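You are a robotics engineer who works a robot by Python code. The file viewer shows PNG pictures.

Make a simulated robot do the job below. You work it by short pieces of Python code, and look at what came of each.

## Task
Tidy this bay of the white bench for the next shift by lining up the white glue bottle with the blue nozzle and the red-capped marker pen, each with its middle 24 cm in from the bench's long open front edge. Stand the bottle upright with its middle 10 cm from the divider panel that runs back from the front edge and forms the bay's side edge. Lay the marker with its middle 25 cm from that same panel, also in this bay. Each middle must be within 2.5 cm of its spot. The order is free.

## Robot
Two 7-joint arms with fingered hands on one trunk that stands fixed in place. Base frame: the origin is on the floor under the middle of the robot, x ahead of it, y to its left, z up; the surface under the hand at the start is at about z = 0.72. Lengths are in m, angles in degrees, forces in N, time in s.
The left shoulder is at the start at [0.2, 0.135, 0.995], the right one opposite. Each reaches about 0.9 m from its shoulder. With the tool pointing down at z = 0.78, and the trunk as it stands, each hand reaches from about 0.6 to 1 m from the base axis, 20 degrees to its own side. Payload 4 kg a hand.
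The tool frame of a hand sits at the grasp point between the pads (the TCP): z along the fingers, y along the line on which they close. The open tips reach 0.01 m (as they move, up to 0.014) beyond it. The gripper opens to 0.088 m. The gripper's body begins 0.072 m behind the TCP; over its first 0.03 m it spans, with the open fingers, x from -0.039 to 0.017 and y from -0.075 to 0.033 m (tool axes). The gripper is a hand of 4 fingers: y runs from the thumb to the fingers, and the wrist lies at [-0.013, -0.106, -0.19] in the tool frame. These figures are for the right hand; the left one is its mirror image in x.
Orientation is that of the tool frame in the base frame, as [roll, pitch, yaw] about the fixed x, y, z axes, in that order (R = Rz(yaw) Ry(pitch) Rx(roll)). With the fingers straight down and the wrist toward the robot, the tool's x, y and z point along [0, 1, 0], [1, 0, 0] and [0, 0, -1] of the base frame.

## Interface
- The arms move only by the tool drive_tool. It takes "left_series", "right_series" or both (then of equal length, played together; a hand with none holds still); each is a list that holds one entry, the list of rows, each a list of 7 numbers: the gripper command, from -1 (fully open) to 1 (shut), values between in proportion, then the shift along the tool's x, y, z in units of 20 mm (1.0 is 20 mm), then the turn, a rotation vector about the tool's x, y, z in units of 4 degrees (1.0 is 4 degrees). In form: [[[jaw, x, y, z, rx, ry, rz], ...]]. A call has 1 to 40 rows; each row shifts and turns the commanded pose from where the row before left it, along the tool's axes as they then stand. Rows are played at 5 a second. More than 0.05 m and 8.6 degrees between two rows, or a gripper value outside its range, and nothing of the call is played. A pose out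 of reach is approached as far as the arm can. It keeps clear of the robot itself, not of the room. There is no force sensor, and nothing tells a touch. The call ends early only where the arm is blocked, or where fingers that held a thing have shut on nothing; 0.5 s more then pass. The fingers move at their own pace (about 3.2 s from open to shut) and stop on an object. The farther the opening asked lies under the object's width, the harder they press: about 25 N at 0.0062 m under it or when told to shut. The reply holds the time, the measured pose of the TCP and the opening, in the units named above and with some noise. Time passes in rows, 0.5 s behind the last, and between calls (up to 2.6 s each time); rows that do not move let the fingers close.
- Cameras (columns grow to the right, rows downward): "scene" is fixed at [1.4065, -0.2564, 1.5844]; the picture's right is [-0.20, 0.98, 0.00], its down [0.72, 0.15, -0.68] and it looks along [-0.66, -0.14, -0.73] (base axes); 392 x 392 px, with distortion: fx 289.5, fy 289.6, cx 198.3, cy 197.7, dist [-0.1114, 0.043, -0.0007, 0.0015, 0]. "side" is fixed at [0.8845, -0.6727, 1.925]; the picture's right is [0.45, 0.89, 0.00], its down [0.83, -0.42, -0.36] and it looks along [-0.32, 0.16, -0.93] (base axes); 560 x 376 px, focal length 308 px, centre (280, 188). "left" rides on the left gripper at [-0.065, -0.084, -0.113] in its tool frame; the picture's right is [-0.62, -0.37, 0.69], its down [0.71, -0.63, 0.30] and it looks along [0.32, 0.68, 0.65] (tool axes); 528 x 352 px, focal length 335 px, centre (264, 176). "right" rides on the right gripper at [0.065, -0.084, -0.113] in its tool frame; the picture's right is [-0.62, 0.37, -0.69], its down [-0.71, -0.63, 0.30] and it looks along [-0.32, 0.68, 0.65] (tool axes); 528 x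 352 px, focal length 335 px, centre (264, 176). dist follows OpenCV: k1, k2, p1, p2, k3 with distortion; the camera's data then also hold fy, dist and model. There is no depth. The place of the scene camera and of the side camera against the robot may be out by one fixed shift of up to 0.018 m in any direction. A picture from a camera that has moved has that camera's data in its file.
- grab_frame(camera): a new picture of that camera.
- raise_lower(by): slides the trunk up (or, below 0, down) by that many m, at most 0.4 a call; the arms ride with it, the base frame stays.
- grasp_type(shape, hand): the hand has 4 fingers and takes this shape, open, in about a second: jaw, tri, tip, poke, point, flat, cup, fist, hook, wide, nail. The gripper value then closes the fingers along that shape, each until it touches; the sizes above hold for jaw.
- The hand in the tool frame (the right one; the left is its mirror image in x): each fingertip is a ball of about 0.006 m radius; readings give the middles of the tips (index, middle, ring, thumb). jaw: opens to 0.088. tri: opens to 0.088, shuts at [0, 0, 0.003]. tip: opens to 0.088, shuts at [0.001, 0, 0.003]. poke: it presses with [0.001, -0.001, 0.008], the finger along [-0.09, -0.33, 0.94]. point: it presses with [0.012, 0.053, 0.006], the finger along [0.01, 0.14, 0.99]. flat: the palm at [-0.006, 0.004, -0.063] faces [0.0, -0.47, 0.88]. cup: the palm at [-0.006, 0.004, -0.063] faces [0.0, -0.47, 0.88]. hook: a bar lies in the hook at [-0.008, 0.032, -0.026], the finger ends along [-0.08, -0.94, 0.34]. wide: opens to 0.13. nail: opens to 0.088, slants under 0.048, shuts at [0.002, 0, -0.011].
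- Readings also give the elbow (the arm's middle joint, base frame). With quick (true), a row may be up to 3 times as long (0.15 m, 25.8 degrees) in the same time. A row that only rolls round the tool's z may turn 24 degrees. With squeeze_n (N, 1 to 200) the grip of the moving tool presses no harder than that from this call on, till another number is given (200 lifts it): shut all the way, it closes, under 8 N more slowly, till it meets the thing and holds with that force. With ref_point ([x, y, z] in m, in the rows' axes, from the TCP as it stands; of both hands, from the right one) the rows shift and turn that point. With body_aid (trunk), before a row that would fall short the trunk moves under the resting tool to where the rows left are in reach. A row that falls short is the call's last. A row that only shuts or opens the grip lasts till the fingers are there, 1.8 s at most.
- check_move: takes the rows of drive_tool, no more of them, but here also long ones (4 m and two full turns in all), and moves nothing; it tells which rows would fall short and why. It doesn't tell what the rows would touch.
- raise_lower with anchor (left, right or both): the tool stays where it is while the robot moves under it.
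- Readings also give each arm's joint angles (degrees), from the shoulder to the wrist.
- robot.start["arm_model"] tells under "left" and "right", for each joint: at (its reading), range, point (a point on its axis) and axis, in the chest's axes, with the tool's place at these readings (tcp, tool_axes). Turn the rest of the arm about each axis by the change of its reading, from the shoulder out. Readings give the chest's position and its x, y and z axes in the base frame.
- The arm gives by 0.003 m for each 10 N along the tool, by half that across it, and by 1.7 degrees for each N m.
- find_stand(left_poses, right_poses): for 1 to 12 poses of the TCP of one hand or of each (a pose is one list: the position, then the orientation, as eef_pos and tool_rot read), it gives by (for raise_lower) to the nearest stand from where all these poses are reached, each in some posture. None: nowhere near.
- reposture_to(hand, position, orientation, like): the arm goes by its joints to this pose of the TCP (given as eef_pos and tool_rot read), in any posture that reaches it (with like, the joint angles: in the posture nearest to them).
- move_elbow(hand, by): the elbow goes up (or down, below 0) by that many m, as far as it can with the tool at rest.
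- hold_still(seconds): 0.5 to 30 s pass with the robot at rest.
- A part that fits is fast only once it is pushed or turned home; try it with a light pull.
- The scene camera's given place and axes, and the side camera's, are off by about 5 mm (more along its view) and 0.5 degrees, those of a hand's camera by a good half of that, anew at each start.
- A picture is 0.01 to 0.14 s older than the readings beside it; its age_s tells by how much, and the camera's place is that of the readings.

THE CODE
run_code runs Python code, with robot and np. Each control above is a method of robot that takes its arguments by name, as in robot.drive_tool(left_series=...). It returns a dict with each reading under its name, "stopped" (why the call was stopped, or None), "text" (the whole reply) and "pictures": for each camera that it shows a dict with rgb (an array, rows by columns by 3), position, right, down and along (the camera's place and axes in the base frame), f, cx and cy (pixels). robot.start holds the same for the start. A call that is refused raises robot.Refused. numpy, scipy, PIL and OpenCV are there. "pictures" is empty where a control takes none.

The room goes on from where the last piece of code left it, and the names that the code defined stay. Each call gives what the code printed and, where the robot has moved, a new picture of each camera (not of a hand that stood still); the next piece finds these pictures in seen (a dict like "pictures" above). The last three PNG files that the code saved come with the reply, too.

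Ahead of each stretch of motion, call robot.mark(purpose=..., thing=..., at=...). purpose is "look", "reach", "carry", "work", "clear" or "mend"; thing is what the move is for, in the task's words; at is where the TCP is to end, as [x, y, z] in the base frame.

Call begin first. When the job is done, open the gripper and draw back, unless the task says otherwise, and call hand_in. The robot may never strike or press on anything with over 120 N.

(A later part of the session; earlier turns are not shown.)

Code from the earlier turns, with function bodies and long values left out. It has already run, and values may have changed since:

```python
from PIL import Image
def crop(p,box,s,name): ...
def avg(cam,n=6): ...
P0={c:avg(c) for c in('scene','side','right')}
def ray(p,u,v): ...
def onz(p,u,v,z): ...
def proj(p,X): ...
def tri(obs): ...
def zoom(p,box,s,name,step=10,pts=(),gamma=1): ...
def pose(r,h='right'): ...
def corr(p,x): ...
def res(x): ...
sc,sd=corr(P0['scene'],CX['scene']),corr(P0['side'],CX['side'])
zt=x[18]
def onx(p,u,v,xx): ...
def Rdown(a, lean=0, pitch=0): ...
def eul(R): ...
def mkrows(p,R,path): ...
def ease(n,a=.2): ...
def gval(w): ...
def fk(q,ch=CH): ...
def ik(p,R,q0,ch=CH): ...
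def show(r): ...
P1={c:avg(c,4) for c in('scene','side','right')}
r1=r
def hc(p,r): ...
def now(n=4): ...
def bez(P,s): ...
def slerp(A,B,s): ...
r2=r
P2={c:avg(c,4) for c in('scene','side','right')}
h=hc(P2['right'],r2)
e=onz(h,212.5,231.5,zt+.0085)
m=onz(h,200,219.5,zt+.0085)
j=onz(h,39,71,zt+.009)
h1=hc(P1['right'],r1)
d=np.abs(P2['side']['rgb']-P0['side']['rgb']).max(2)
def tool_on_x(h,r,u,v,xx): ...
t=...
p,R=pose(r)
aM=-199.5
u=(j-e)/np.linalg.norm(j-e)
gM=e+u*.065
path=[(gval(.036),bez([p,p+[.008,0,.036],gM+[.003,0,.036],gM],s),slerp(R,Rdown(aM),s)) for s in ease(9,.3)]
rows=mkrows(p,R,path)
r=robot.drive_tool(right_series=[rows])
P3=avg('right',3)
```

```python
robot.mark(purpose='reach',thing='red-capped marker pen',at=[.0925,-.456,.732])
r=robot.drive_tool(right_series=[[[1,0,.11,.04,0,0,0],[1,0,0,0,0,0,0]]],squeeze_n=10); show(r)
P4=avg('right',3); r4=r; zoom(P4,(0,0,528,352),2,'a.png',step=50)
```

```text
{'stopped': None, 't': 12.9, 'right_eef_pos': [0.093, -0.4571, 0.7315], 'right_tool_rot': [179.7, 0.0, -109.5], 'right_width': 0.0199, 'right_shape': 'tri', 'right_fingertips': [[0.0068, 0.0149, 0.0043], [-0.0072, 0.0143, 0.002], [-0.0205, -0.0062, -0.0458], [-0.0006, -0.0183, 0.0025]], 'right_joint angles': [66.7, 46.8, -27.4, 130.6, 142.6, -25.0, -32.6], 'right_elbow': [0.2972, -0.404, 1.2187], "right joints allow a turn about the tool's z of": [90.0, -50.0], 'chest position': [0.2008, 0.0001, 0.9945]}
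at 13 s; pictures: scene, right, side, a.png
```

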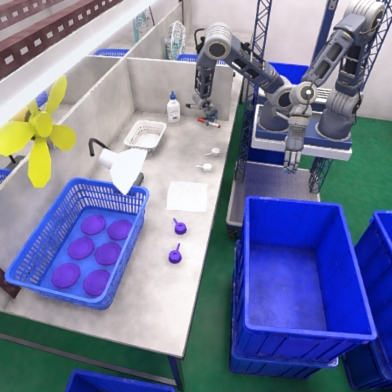

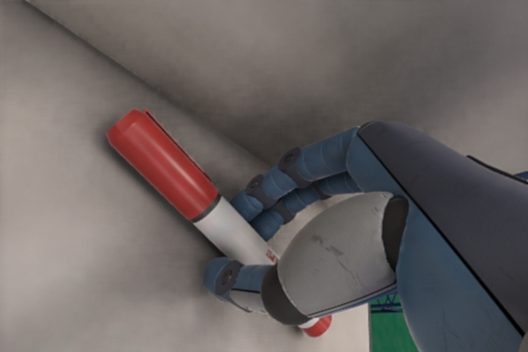

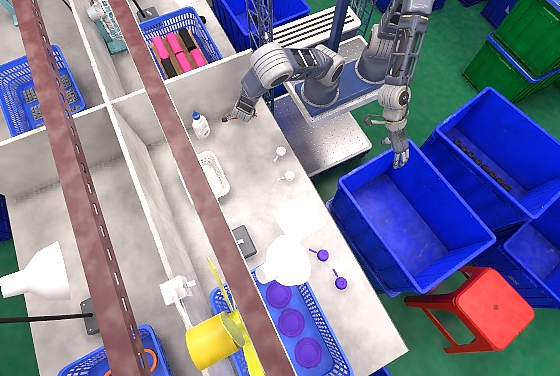

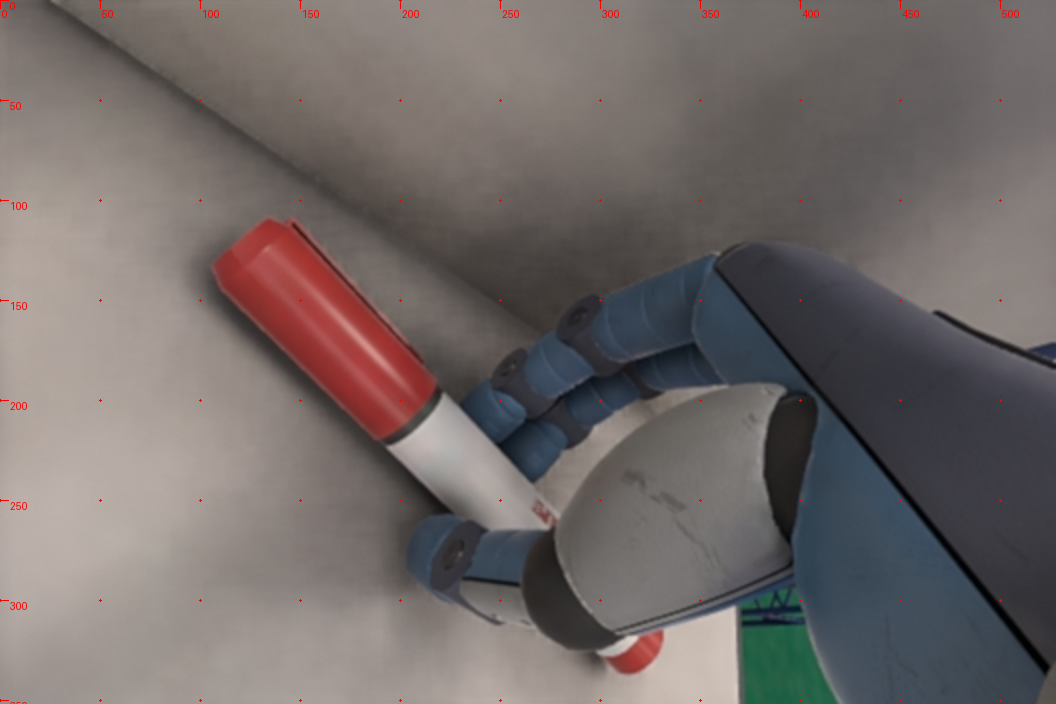

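```python
h=hc(P4,r4);p,R=pose(r4)
a=onz(h,121,123,zt+.0095);b=onz(h,319,325,zt+.009); off=R.T@((a+b)/2-p); print(np.linalg.norm(a-b),off,R.T@(a-b))
off[2]=0
assert np.linalg.norm(off)<.01
tM=np.array([.290,-.5765,.7325])-Rdown(-90)@off
path=[]
for s in ease(24,.25):
    k=np.clip((s-.06)/.86,0,1); k=.5*k+.5*(k*k*(3-2*k))
    path.append((1,bez([p,p+[0,0,.05],p+[.05,0,.06],tM+[0,.01,.06],tM+[0,0,.05],tM],s),slerp(R,Rdown(-90),k)))
rows=mkrows(p,R,path)
print(np.array([q for _,q,_ in path])[::2])
t=robot.check_move(right_series=[rows])['text'];print(t)
if 'every row is in reach' in t:
    robot.mark(purpose='carry',thing='red-capped marker pen',at=list(tM))
    r=robot.drive_tool(right_series=[rows]); show(r)
    P5={c:avg(c,3) for c in('scene','side','right')}; r5=r; zoom(P5['right'],(0,0,528,352),2,'a.png',step=50)
```

```text
0.13353707801204978 [ 0.0045 -0.0056  0.001 ] [ 0.1335  0.0009 -0.0005]
Traceback (most recent call last):
  File "code14", line 11, in <module>
    rows=mkrows(p,R,path)
  File "code6", line 11, in mkrows
    assert np.linalg.norm(d)<.05 and np.linalg.norm(w)<8.6,(d,w)
           ^^^^^^^^^^^^^^^^^^^^^^^^^^^^^^^^^^^^^^^^^^^^^^^
AssertionError: (array([ 0.0173, -0.0136, -0.0018]), array([ 0.0161,  0.0227, -8.6804]))
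at 13 s; pictures: none, as the robot has not moved
```

```python
off=np.array([.003,-.002,0])
tM=np.array([.2885,-.5765,.7322])-Rdown(-90)@off
path=[]
for s in ease(27,.25):
    k=np.clip((s-.06)/.86,0,1); k=.5*k+.5*(k*k*(3-2*k))
    path.append((1,bez([p,p+[0,0,.05],p+[.05,0,.06],tM+[0,.01,.06],tM+[0,0,.05],tM],s),slerp(R,Rdown(-90),k)))
rows=mkrows(p,R,path)
t=robot.check_move(right_series=[rows])['text'];print(t)
if 'every row is in reach' in t:
    robot.mark(purpose='carry',thing='red-capped marker pen',at=list(tM))
    r=robot.drive_tool(right_series=[rows]); show(r)
    P5={c:avg(c,3) for c in('scene','side','right')}; r5=r; zoom(P5['right'],(0,0,528,352),2,'a.png',step=50)
    zoom(P5['scene'],(115,45,255,185),7,'b.png')
```

```text
every row is in reach
right fingertips at the last pose, as now bent (base frame): [[0.293, -0.591, 0.729], [0.279, -0.591, 0.73], [0.265, -0.573, 0.779], [0.286, -0.563, 0.731]]
{'stopped': None, 't': 18.9, 'right_eef_pos': [0.2857, -0.5774, 0.7328], 'right_tool_rot': [180.0, -0.1, 0.1], 'right_width': 0.0106, 'right_shape': 'tri', 'right_fingertips': [[0.0068, 0.0095, 0.0037], [-0.0069, 0.0098, 0.0029], [-0.0202, -0.0036, -0.0549], [0.0003, -0.0152, 0.0034]], 'right_joint angles': [22.4, 80.3, -70.0, 130.9, 135.5, 56.8, -81.6], 'right_elbow': [0.5159, -0.3008, 1.0437], "right joints allow a turn about the tool's z of": [40.0, -120.0], 'chest position': [0.201, 0.0002, 0.9945]}
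at 19 s; pictures: scene, right, side, a.png, b.png
```

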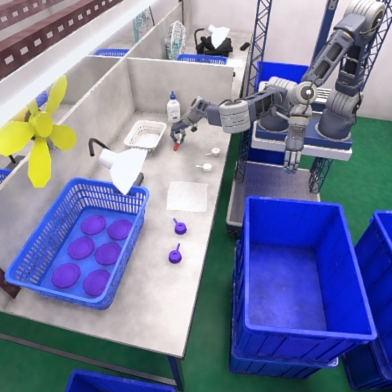

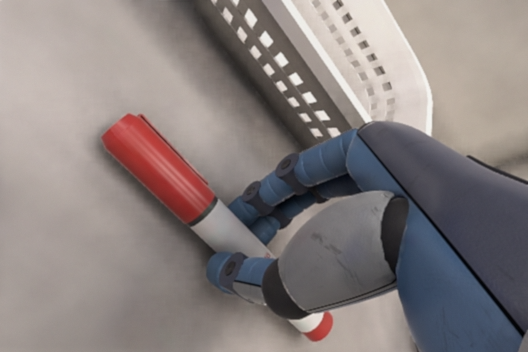

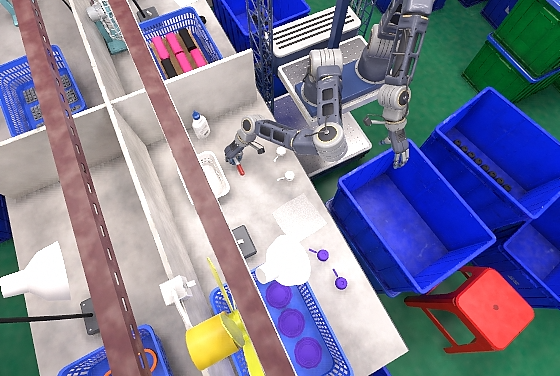

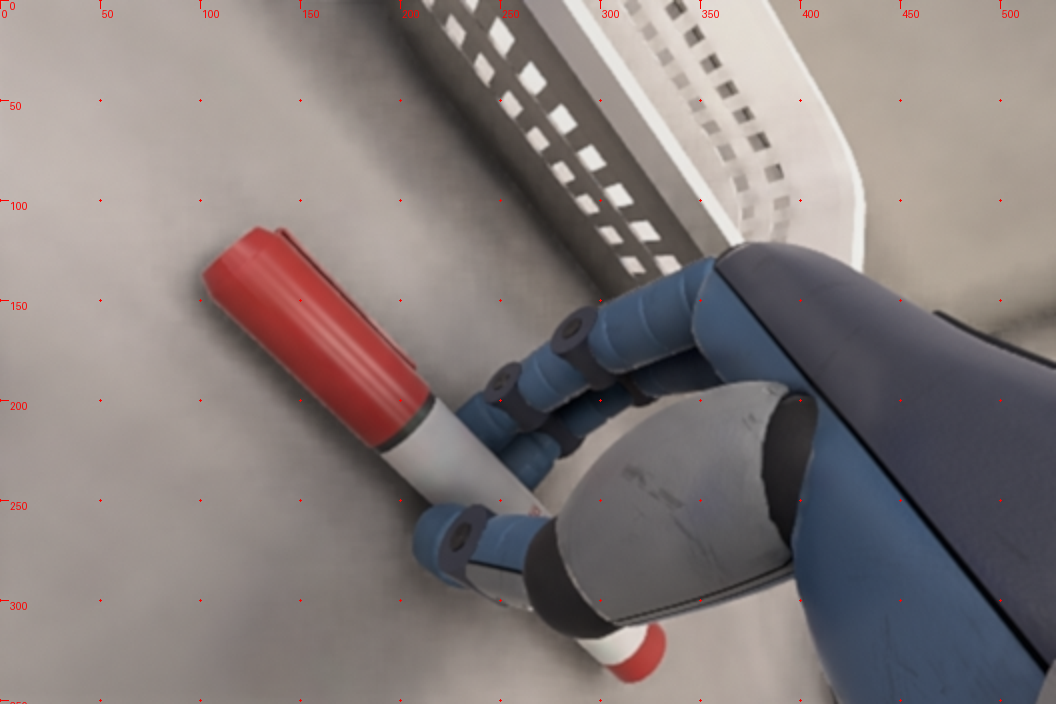

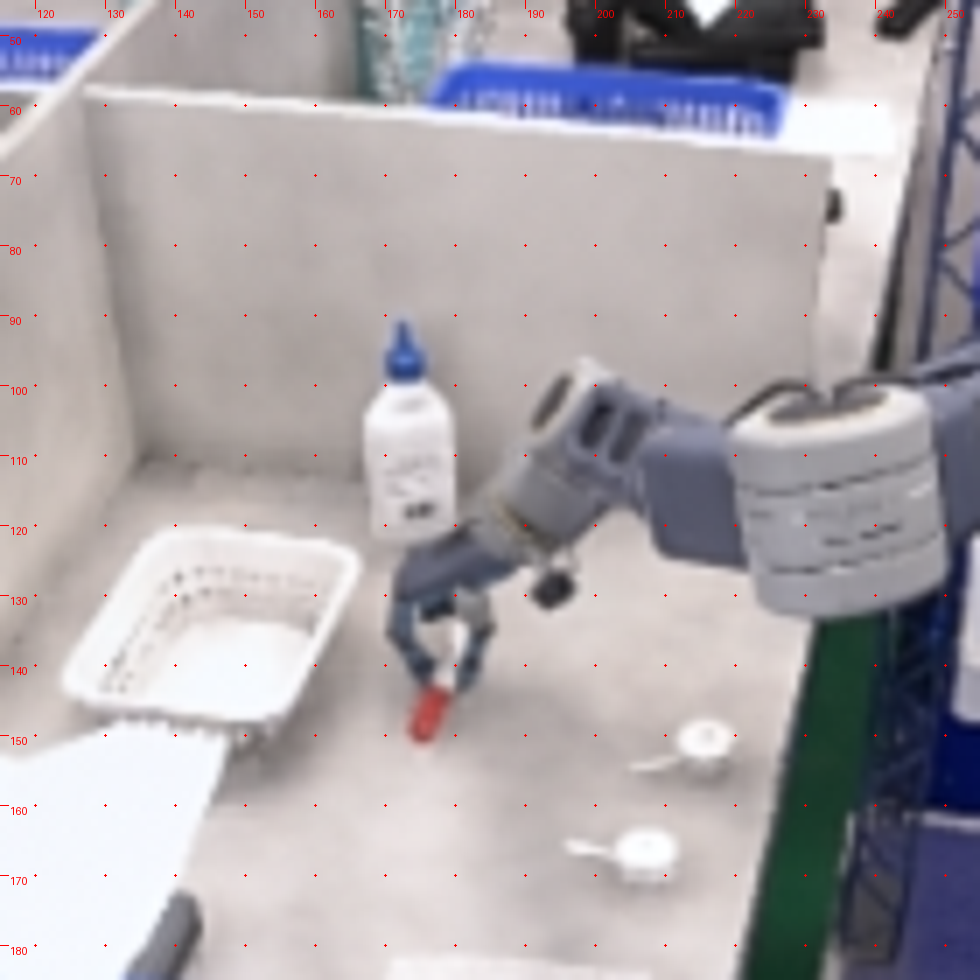

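```python
print('cap',tri([(sc,172.9,97.2),(sd,196.1,115.9)]))
for n,uv in[('cap front bottom',(173,100)),('cap front top',(173,97)),]: print(n,onx(sc,*uv,.106))
print(onx(sd,197.3,119.8,.106),onx(sd,197,117.8,.106))
print('base',[onz(sd,*uv,zt) for uv in[(199.5,139.3),(206,137.3),(210.3,131)]],[onz(sc,*uv,zt) for uv in[(168.3,121),(173,122.6),(180,120)]])
p,R=pose(r)
RB=Rdown(-105,lean=-12); print(RB[:,2])
cap=np.array([.091,-.650,.860])
preB=cap-RB@np.array([0,.02,.058])
p_low=p+[0,0,-.001]
rel=[(1,p_low,R),(gval(.018),p_low,R),(gval(.026),p_low,R),(gval(.036),p_low,R)]
pathB=[]
for s in ease(18,.3):
    pathB.append((gval(.036+.02*np.clip((s-.15)/.5,0,1)),bez([p_low,p_low+[0,0,.13],[.21,-.60,.95],preB],s),slerp(R,RB,np.clip((s-.1)/.9,0,1))))
rowsB=mkrows(p,R,rel+pathB)
print(np.array([q for _,q,_ in pathB])[::2])
ext=mkrows(preB,RB,[(0,(preB+cap)/2,RB),(0,cap,RB),(0,cap+[.02,.03,.02],RB),(0,cap+[.035,.055,.02],RB),(0,cap+[.048,.074,0],RB)])
print(robot.check_move(right_series=[rowsB+ext])['text'])
```

```text
cap (array([ 0.0899, -0.6513,  0.8568]), [np.float64(0.0004727119108490523), np.float64(0.0004727119108492366)])
cap front bottom [ 0.106  -0.6463  0.8503]
cap front top [ 0.106  -0.6454  0.8671]
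[ 0.106  -0.6539  0.8516] [ 0.106  -0.6518  0.8645]
base [array([ 0.1104, -0.6793,  0.7212]), array([ 0.1137, -0.6498,  0.7212]), array([ 0.0922, -0.6206,  0.7212])] [array([ 0.1049, -0.6798,  0.7212]), array([ 0.1151, -0.6507,  0.7212]), array([ 0.0825, -0.6201,  0.7212])]
[-0.2008  0.0538 -0.9781]
[[ 0.2857 -0.5774  0.7347]
 [ 0.2847 -0.5777  0.757 ]
 [ 0.2784 -0.5796  0.7986]
 [ 0.2612 -0.5849  0.8472]
 [ 0.2351 -0.5929  0.8855]
 [ 0.2013 -0.6035  0.9115]
 [ 0.161  -0.6164  0.9233]
 [ 0.1277 -0.6273  0.9218]
 [ 0.1101 -0.6331  0.9174]]
every row is in reach
right fingertips at the last pose, as now bent (base frame): [[0.142, -0.588, 0.855], [0.129, -0.585, 0.859], [0.131, -0.571, 0.918], [0.142, -0.562, 0.857]]
at 19 s; pictures: scene, side
```

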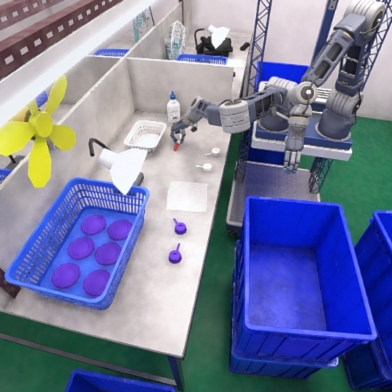

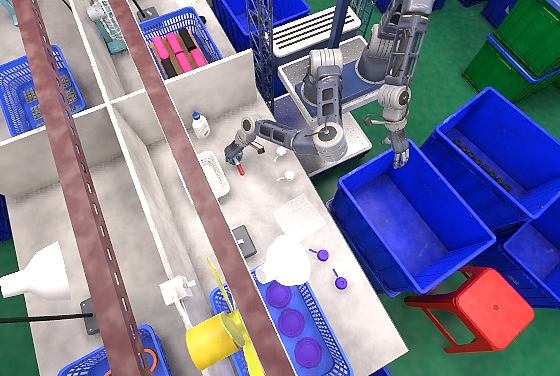

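```python
robot.mark(purpose='clear',thing='red-capped marker pen',at=list(p_low))
r=robot.drive_tool(right_series=[[rowsB[0],rowsB[3]]]); show(r)
if r['right_width']>.028:
    robot.mark(purpose='reach',thing='white glue bottle with the blue nozzle',at=list(cap))
    r=robot.drive_tool(right_series=[rowsB[4:]]); show(r)
P6={c:avg(c,4) for c in('scene','side','right')}; r6=r; zoom(P6['right'],(0,0,528,352),2,'a.png',step=50)
zoom(P6['scene'],(115,45,255,185),7,'b.png')
zoom(P6['side'],(170,60,300,190),8,'c.png')
```

```text
{'stopped': None, 't': 20.3, 'right_eef_pos': [0.2861, -0.579, 0.7318], 'right_tool_rot': [-179.9, -0.1, 0.1], 'right_width': 0.0355, 'right_shape': 'tri', 'right_fingertips': [[0.0069, 0.024, 0.0042], [-0.0073, 0.0241, 0.0035], [-0.0207, -0.006, -0.0476], [0.0004, -0.0243, 0.0028]], 'right_joint angles': [22.3, 80.3, -69.9, 130.8, 135.6, 56.7, -81.5], 'right_elbow': [0.5159, -0.3008, 1.0437], "right joints allow a turn about the tool's z of": [40.0, -120.0], 'chest position': [0.201, 0.0002, 0.9946]}
{'stopped': None, 't': 24.3, 'right_eef_pos': [0.1083, -0.6345, 0.9164], 'right_tool_rot': [-179.9, 11.9, -15.0], 'right_width': 0.056, 'right_shape': 'tri', 'right_fingertips': [[0.0068, 0.0326, 0.0043], [-0.007, 0.0338, 0.0029], [-0.0207, -0.006, -0.0476], [0.0001, -0.0343, 0.0029]], 'right_joint angles': [39.0, 63.8, -90.1, 116.6, 93.1, 48.2, -64.9], 'right_elbow': [0.4295, -0.3689, 1.1533], "right joints allow a turn about the tool's z of": [190.0, -210.0], 'chest position': [0.2009, 0.0001, 0.9949]}
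at 24 s; pictures: scene, right, side, a.png, b.png, c.png
```

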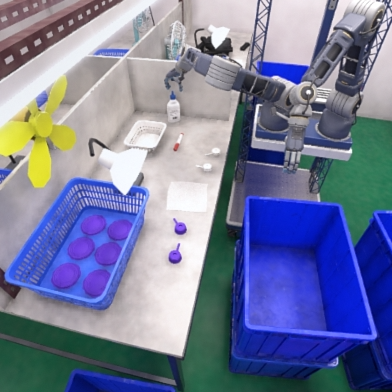

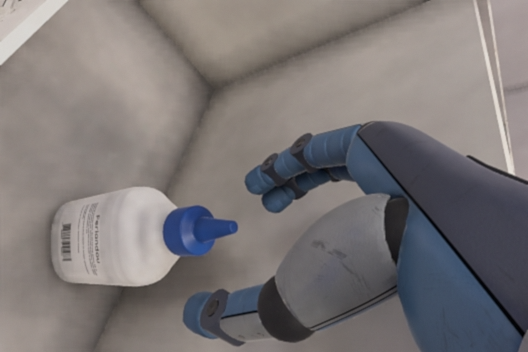

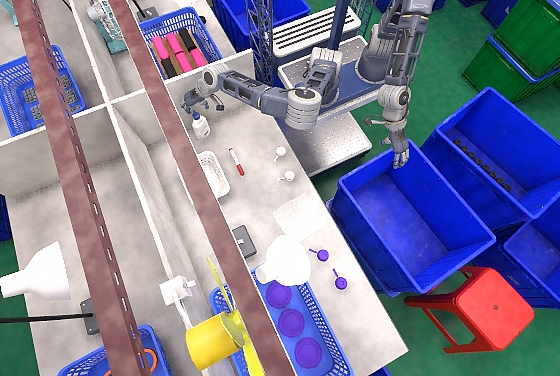

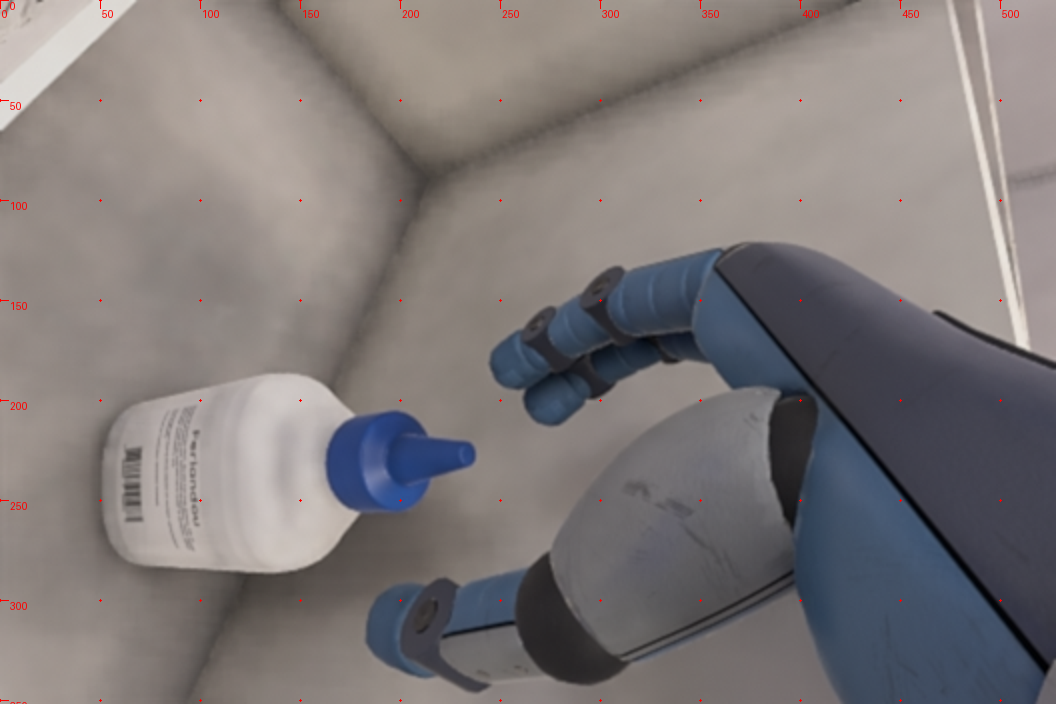

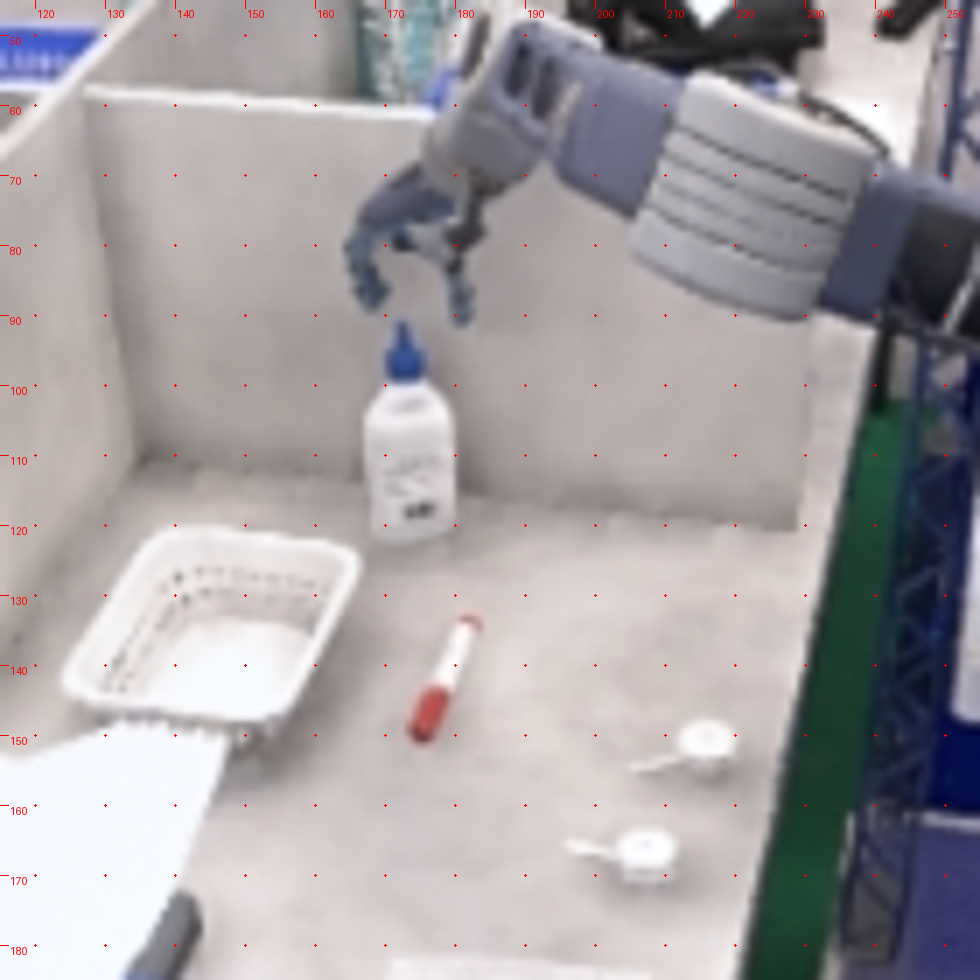

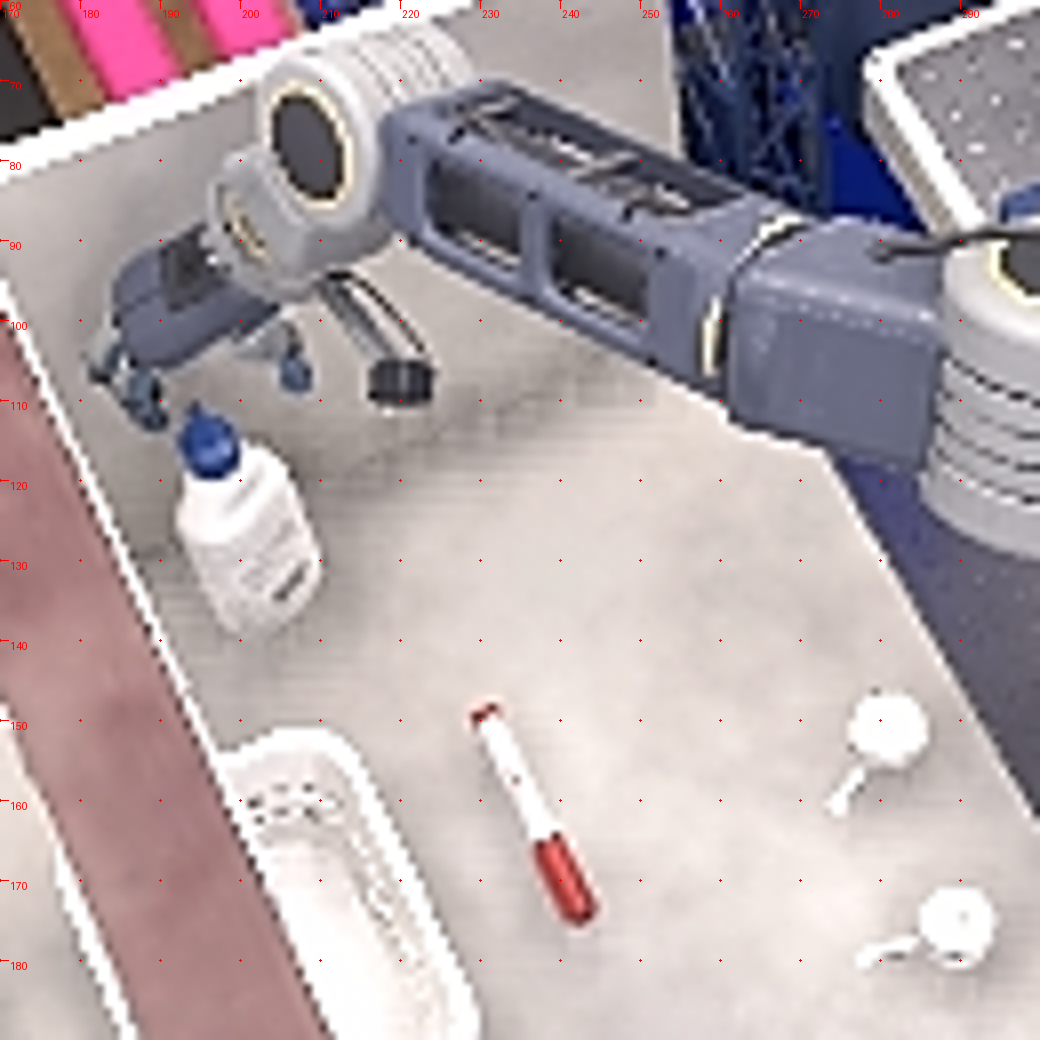

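```python
h=hc(P6['right'],r6);p,R=pose(r6)
tp=p+np.array(r6['right_fingertips'])@R.T
print('noz',tri([(h,233.5,227),(sc,172.5,90.8),(sd,194.4,110.3)]))
print('cap',tri([(h,189.5,230.7),(sc,172.9,97.2),(sd,196.1,115.9)]))
print('thumb',tp[3],tri([(sc,180.9,90.0),(sd,207.2,107.5)]),'index',tp[0],tri([(sc,168.0,88.2),(sd,189.2,112.2)]))
print('div',[onz(h,*uv,zt) for uv in[(212,90),(166,190),(122,288),(95,350)]])
print('marker',tri([(sc,182.1,133.6),(sd,230.3,148.5)]),tri([(sc,175,150.2),(sd,242.7,175.3)]))
def circ(c,rad,n=24): return np.array([[c[0]+rad*np.cos(t),c[1]+rad*np.sin(t),c[2]] for t in np.linspace(0,2*np.pi,n)])
c=tri([(h,189.5,230.7),(sc,172.9,97.2),(sd,196.1,115.9)])[0]
pts=np.r_[circ(c+[0,0,.008],.015),circ(c-[0,0,.008],.015),tp]
zoom(P6['right'],(140,150,320,345),5,'a.png',step=20,pts=proj(h,pts))
zoom(P6['scene'],(155,70,195,110),20,'b.png',step=5,pts=proj(sc,tp))
zoom(P6['side'],(175,90,220,130),20,'c.png',step=5,pts=proj(sd,tp))
```

```text
noz (array([ 0.0923, -0.6495,  0.8928]), [np.float64(0.0027801449370348542), np.float64(0.0011768118113054623), np.float64(0.0021687507628144766)])
cap (array([ 0.0922, -0.6504,  0.8569]), [np.float64(0.0030233464254018415), np.float64(0.0012897759409977849), np.float64(0.0020061493962579787)])
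thumb [ 0.1167 -0.6012  0.9136] (array([ 0.1162, -0.6003,  0.9145]), [np.float64(0.0001397705113230136), np.float64(0.00013977051132295666)]) index [ 0.1054 -0.6675  0.9107] (array([ 0.1022, -0.6703,  0.9103]), [np.float64(0.000331247188801075), np.float64(0.00033124718880103373)])
div [array([ 0.043 , -0.8938,  0.7212]), array([ 0.0414, -0.7342,  0.7212]), array([ 0.0393, -0.6281,  0.7212]), array([ 0.0375, -0.5768,  0.7212])]
marker (array([ 0.2178, -0.5754,  0.73  ]), [np.float64(0.0005680733667566232), np.float64(0.0005680733667568738)]) (array([ 0.3562, -0.5775,  0.7285]), [np.float64(0.0018872581714260673), np.float64(0.001887258171426047)])
at 24 s; pictures: a.png, b.png, c.png
```

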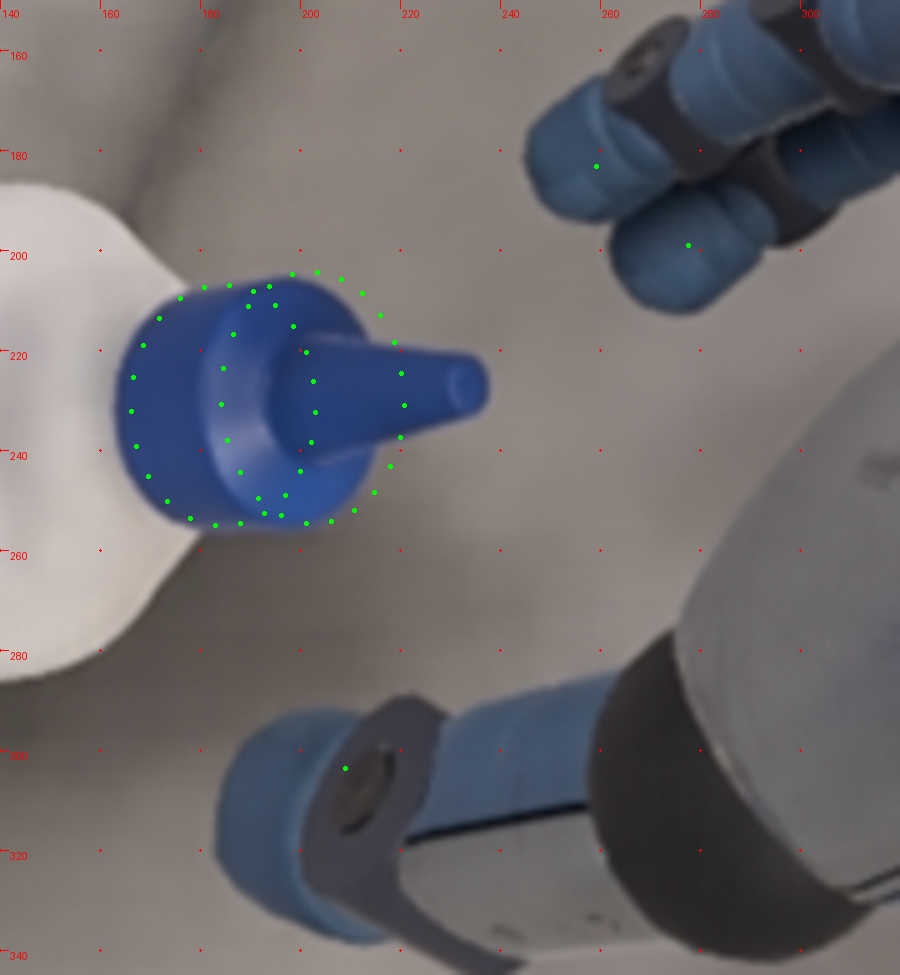

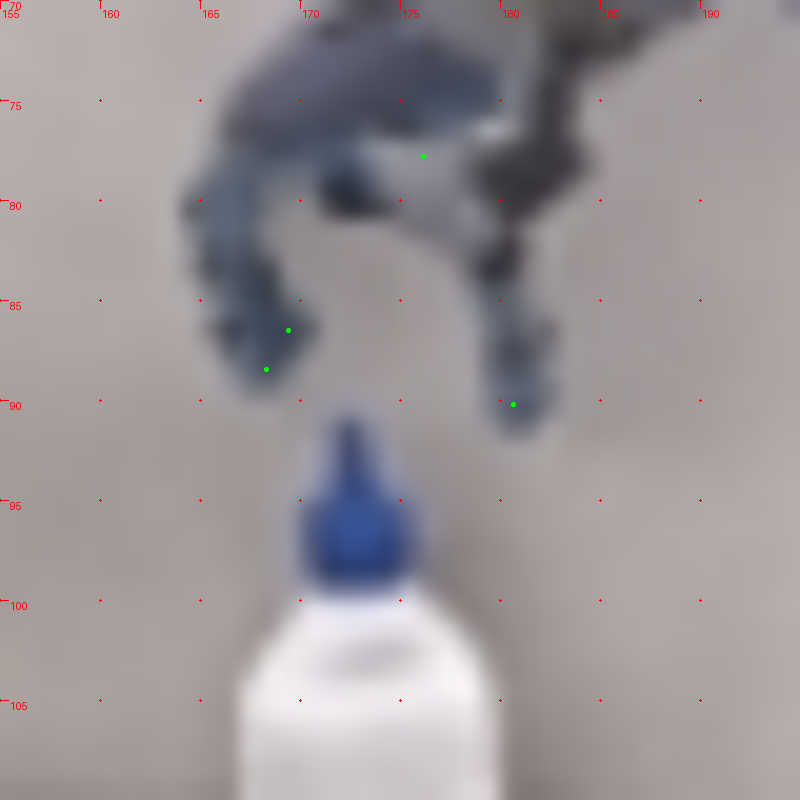

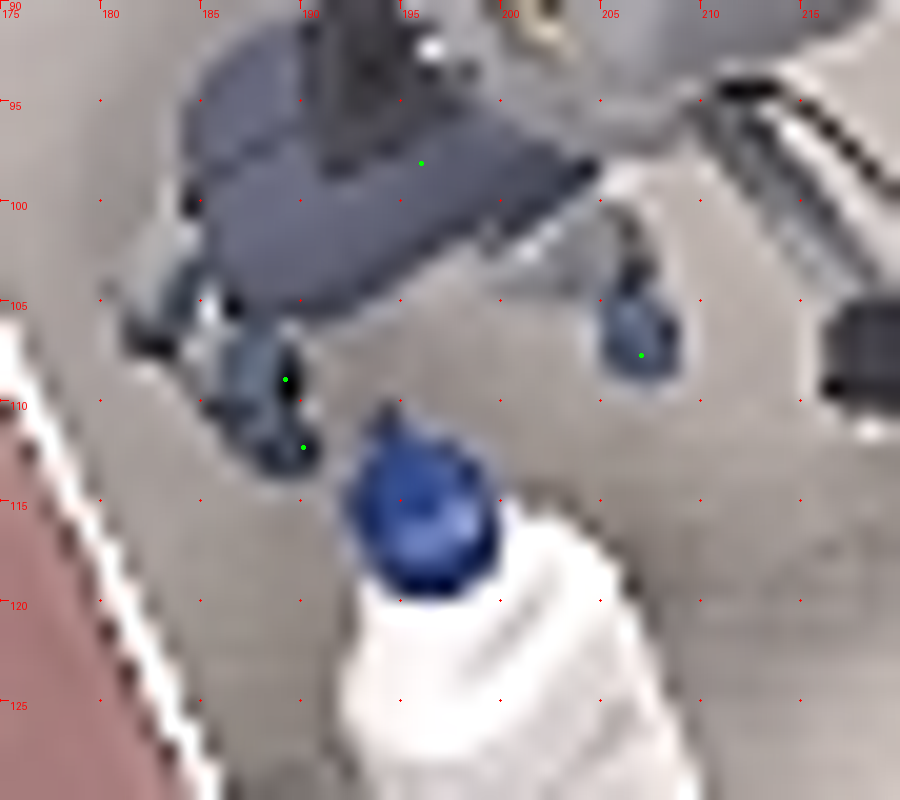

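```python
cap=np.array([.0925,-.6502,.8555])
gB=cap-RB@np.array([0,-.001,.003]); print(gB)
p,R=pose(r)
path=[(gval(.056),bez([p,gB+[0,0,.04],gB],s),slerp(R,RB,s)) for s in ease(7,.35)]
robot.mark(purpose='reach',thing='white glue bottle with the blue nozzle',at=list(gB))
r=robot.drive_tool(right_series=[mkrows(p,R,path)]); show(r)
P7={c:avg(c,3) for c in('scene','side','right')}; r7=r
h7=hc(P7['right'],r7)
zoom(P7['right'],(0,0,528,352),2,'a.png',step=50,pts=proj(h7,np.r_[circ(cap+[0,0,.008],.015),circ(cap-[0,0,.008],.015)]))
zoom(P7['scene'],(150,70,205,130),15,'b.png',step=5)
zoom(P7['side'],(170,85,230,145),15,'c.png',step=5)
```

```text
[ 0.0928 -0.6513  0.8584]
{'stopped': None, 't': 26.0, 'right_eef_pos': [0.0925, -0.6517, 0.859], 'right_tool_rot': [-179.9, 11.9, -15.0], 'right_width': 0.0563, 'right_shape': 'tri', 'right_fingertips': [[0.0068, 0.0326, 0.0043], [-0.007, 0.0338, 0.0029], [-0.0207, -0.006, -0.0476], [0.0001, -0.0343, 0.0029]], 'right_joint angles': [44.5, 68.7, -82.7, 115.3, 103.6, 46.2, -70.8], 'right_elbow': [0.4173, -0.3975, 1.1215], "right joints allow a turn about the tool's z of": [190.0, -210.0], 'chest position': [0.2009, 0.0001, 0.9949]}
at 26 s; pictures: scene, right, side, a.png, b.png, c.png
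```

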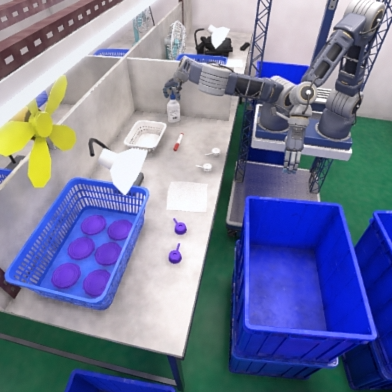

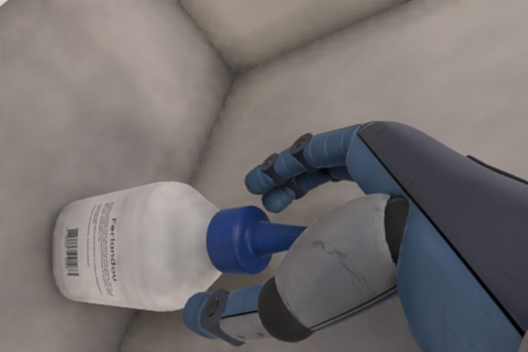

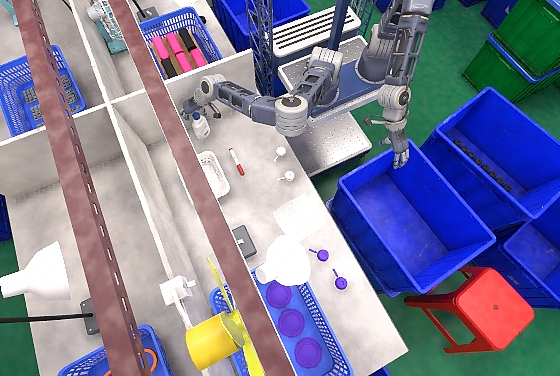

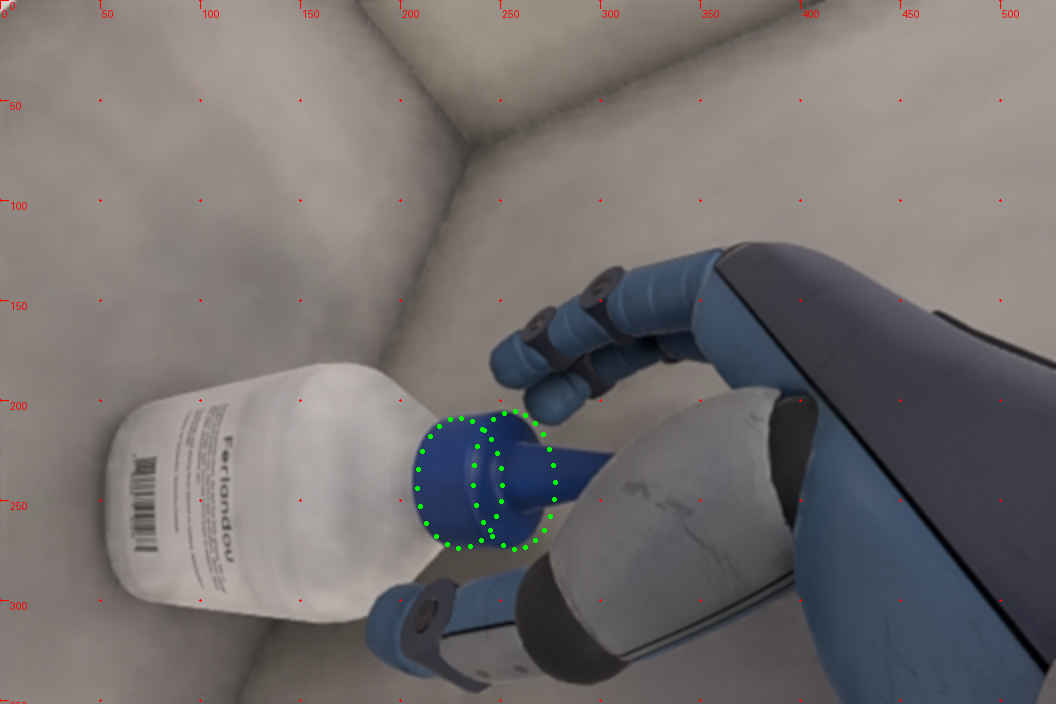

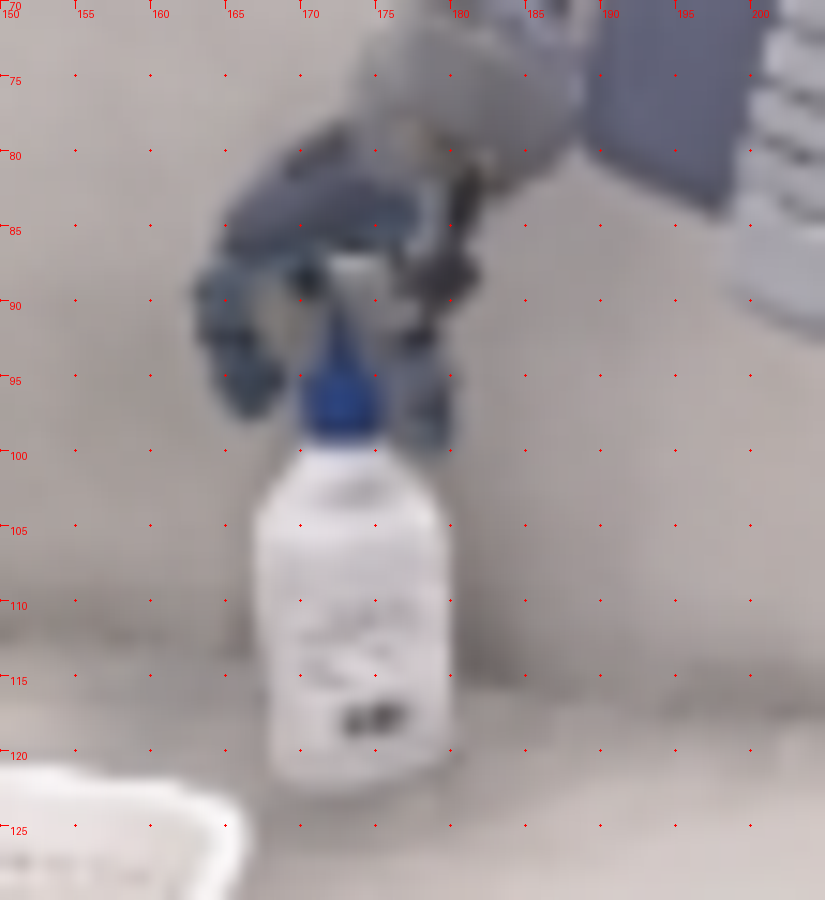

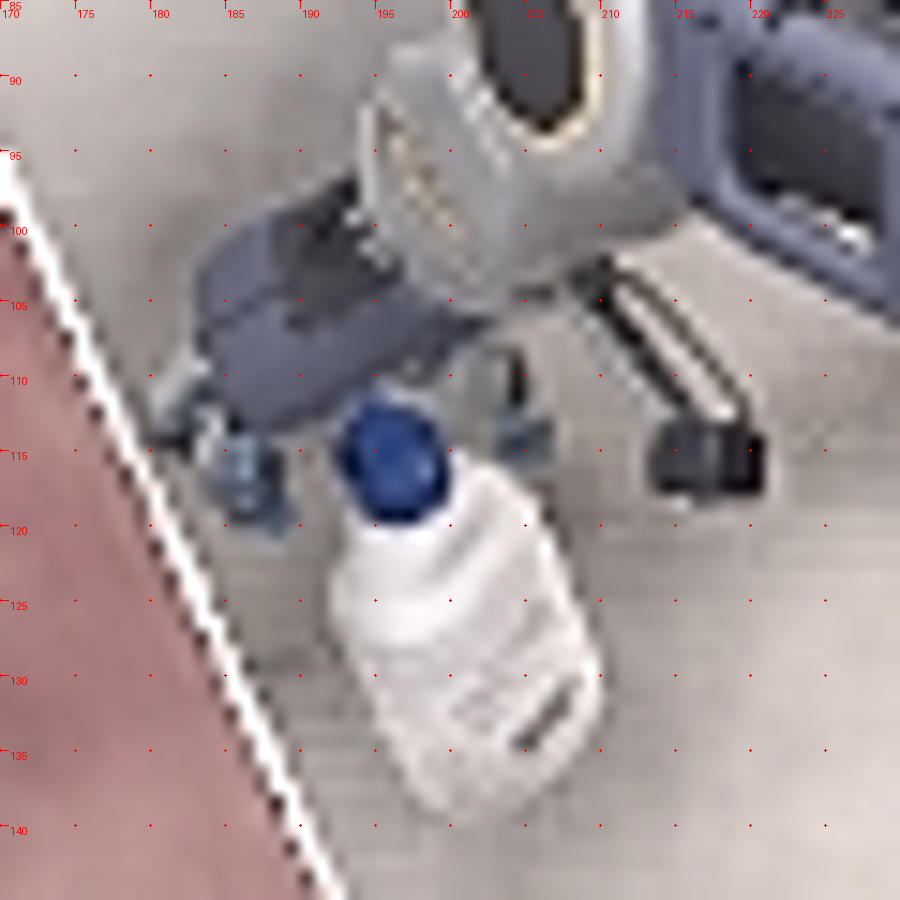

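```python
p,R=pose(r)
q=p+[0,0,-.0015]
r=robot.drive_tool(right_series=[mkrows(p,R,[(1,q,R),(1,q,R),(1,q,R),(1,q,R)])],squeeze_n=14); show(r)
P8={c:avg(c,3) for c in('scene','side','right')}; r8=r
h8=hc(P8['right'],r8)
zoom(P8['right'],(0,0,528,352),2,'a.png',step=50)
zoom(P8['scene'],(150,70,205,130),15,'b.png',step=5)
```

```text
{'stopped': None, 't': 27.3, 'right_eef_pos': [0.0923, -0.6517, 0.859], 'right_tool_rot': [-179.9, 11.8, -15.0], 'right_width': 0.0253, 'right_shape': 'tri', 'right_fingertips': [[0.0072, 0.0178, 0.0038], [-0.0073, 0.017, 0.0025], [-0.0207, -0.006, -0.0476], [0.0003, -0.0227, 0.0029]], 'right_joint angles': [44.5, 68.8, -82.6, 115.3, 103.8, 46.2, -70.9], 'right_elbow': [0.4173, -0.3975, 1.1215], "right joints allow a turn about the tool's z of": [190.0, -210.0], 'chest position': [0.2009, 0.0001, 0.9949]}
at 27 s; pictures: scene, right, side, a.png, b.png
```

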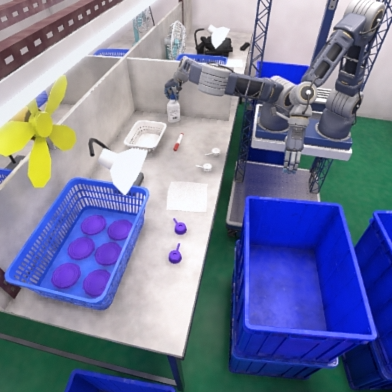

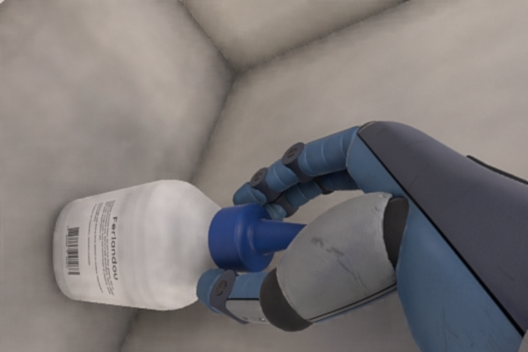

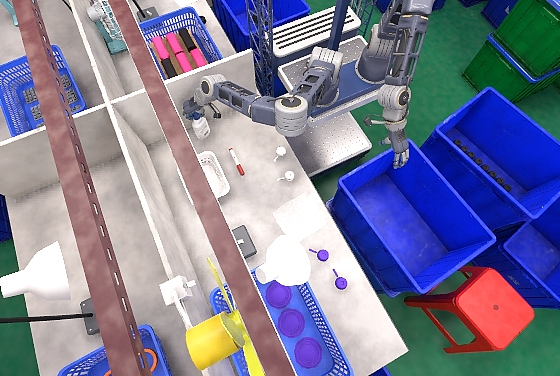

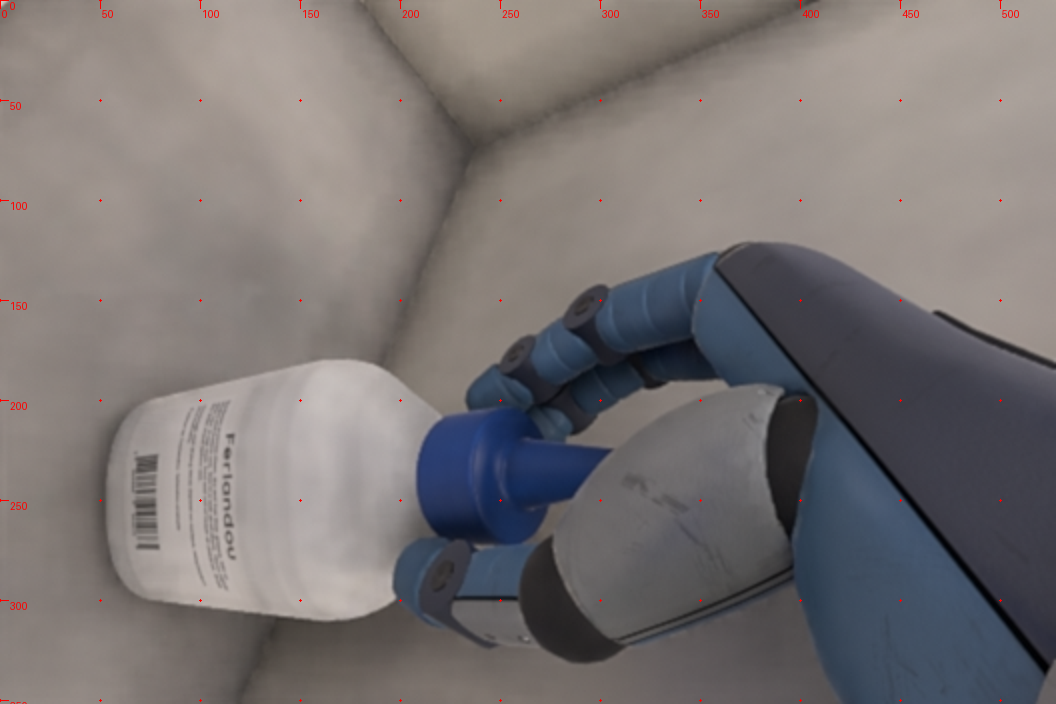

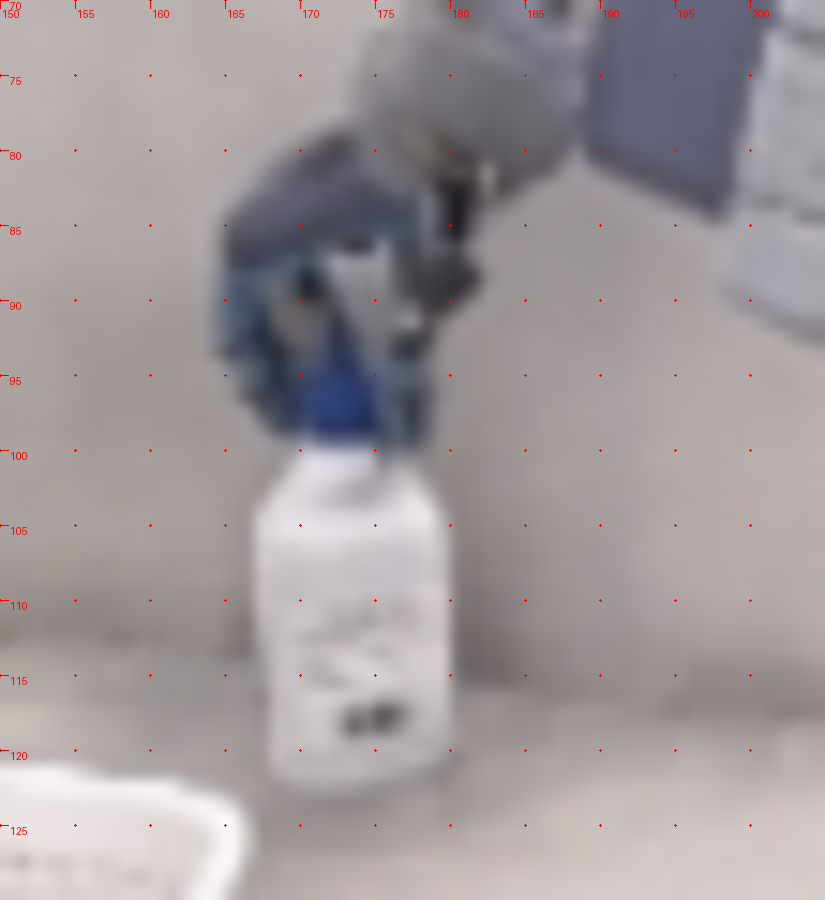

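```python
p,R=pose(r)
tB=p+[.0465,.075,.0005]
path=[(1,bez([p,p+[0,0,.034],tB+[0,0,.034],tB],s),R) for s in ease(14,.4)]
robot.mark(purpose='carry',thing='white glue bottle with the blue nozzle',at=list(tB))
r=robot.drive_tool(right_series=[mkrows(p,R,path)]); show(r)
P9={c:avg(c,3) for c in('scene','side','right')}; r9=r
zoom(P9['right'],(0,0,528,352),2,'a.png',step=50)
zoom(P9['scene'],(150,75,215,160),12,'b.png',step=5)
zoom(P9['side'],(185,90,255,180),12,'c.png',step=5)
```

```text
{'stopped': None, 't': 30.4, 'right_eef_pos': [0.1378, -0.5775, 0.8592], 'right_tool_rot': [-180.0, 11.8, -15.1], 'right_width': 0.0183, 'right_shape': 'tri', 'right_fingertips': [[0.0073, 0.0162, 0.0042], [-0.0079, 0.0109, 0.002], [-0.0208, -0.0038, -0.0543], [-0.0009, -0.0181, 0.002]], 'right_joint angles': [31.1, 67.0, -86.7, 131.1, 107.2, 45.9, -75.7], 'right_elbow': [0.4681, -0.3391, 1.1339], "right joints allow a turn about the tool's z of": [210.0, -240.0], 'chest position': [0.2009, 0.0002, 0.9945]}
at 30 s; pictures: scene, right, side, a.png, b.png, c.png
```

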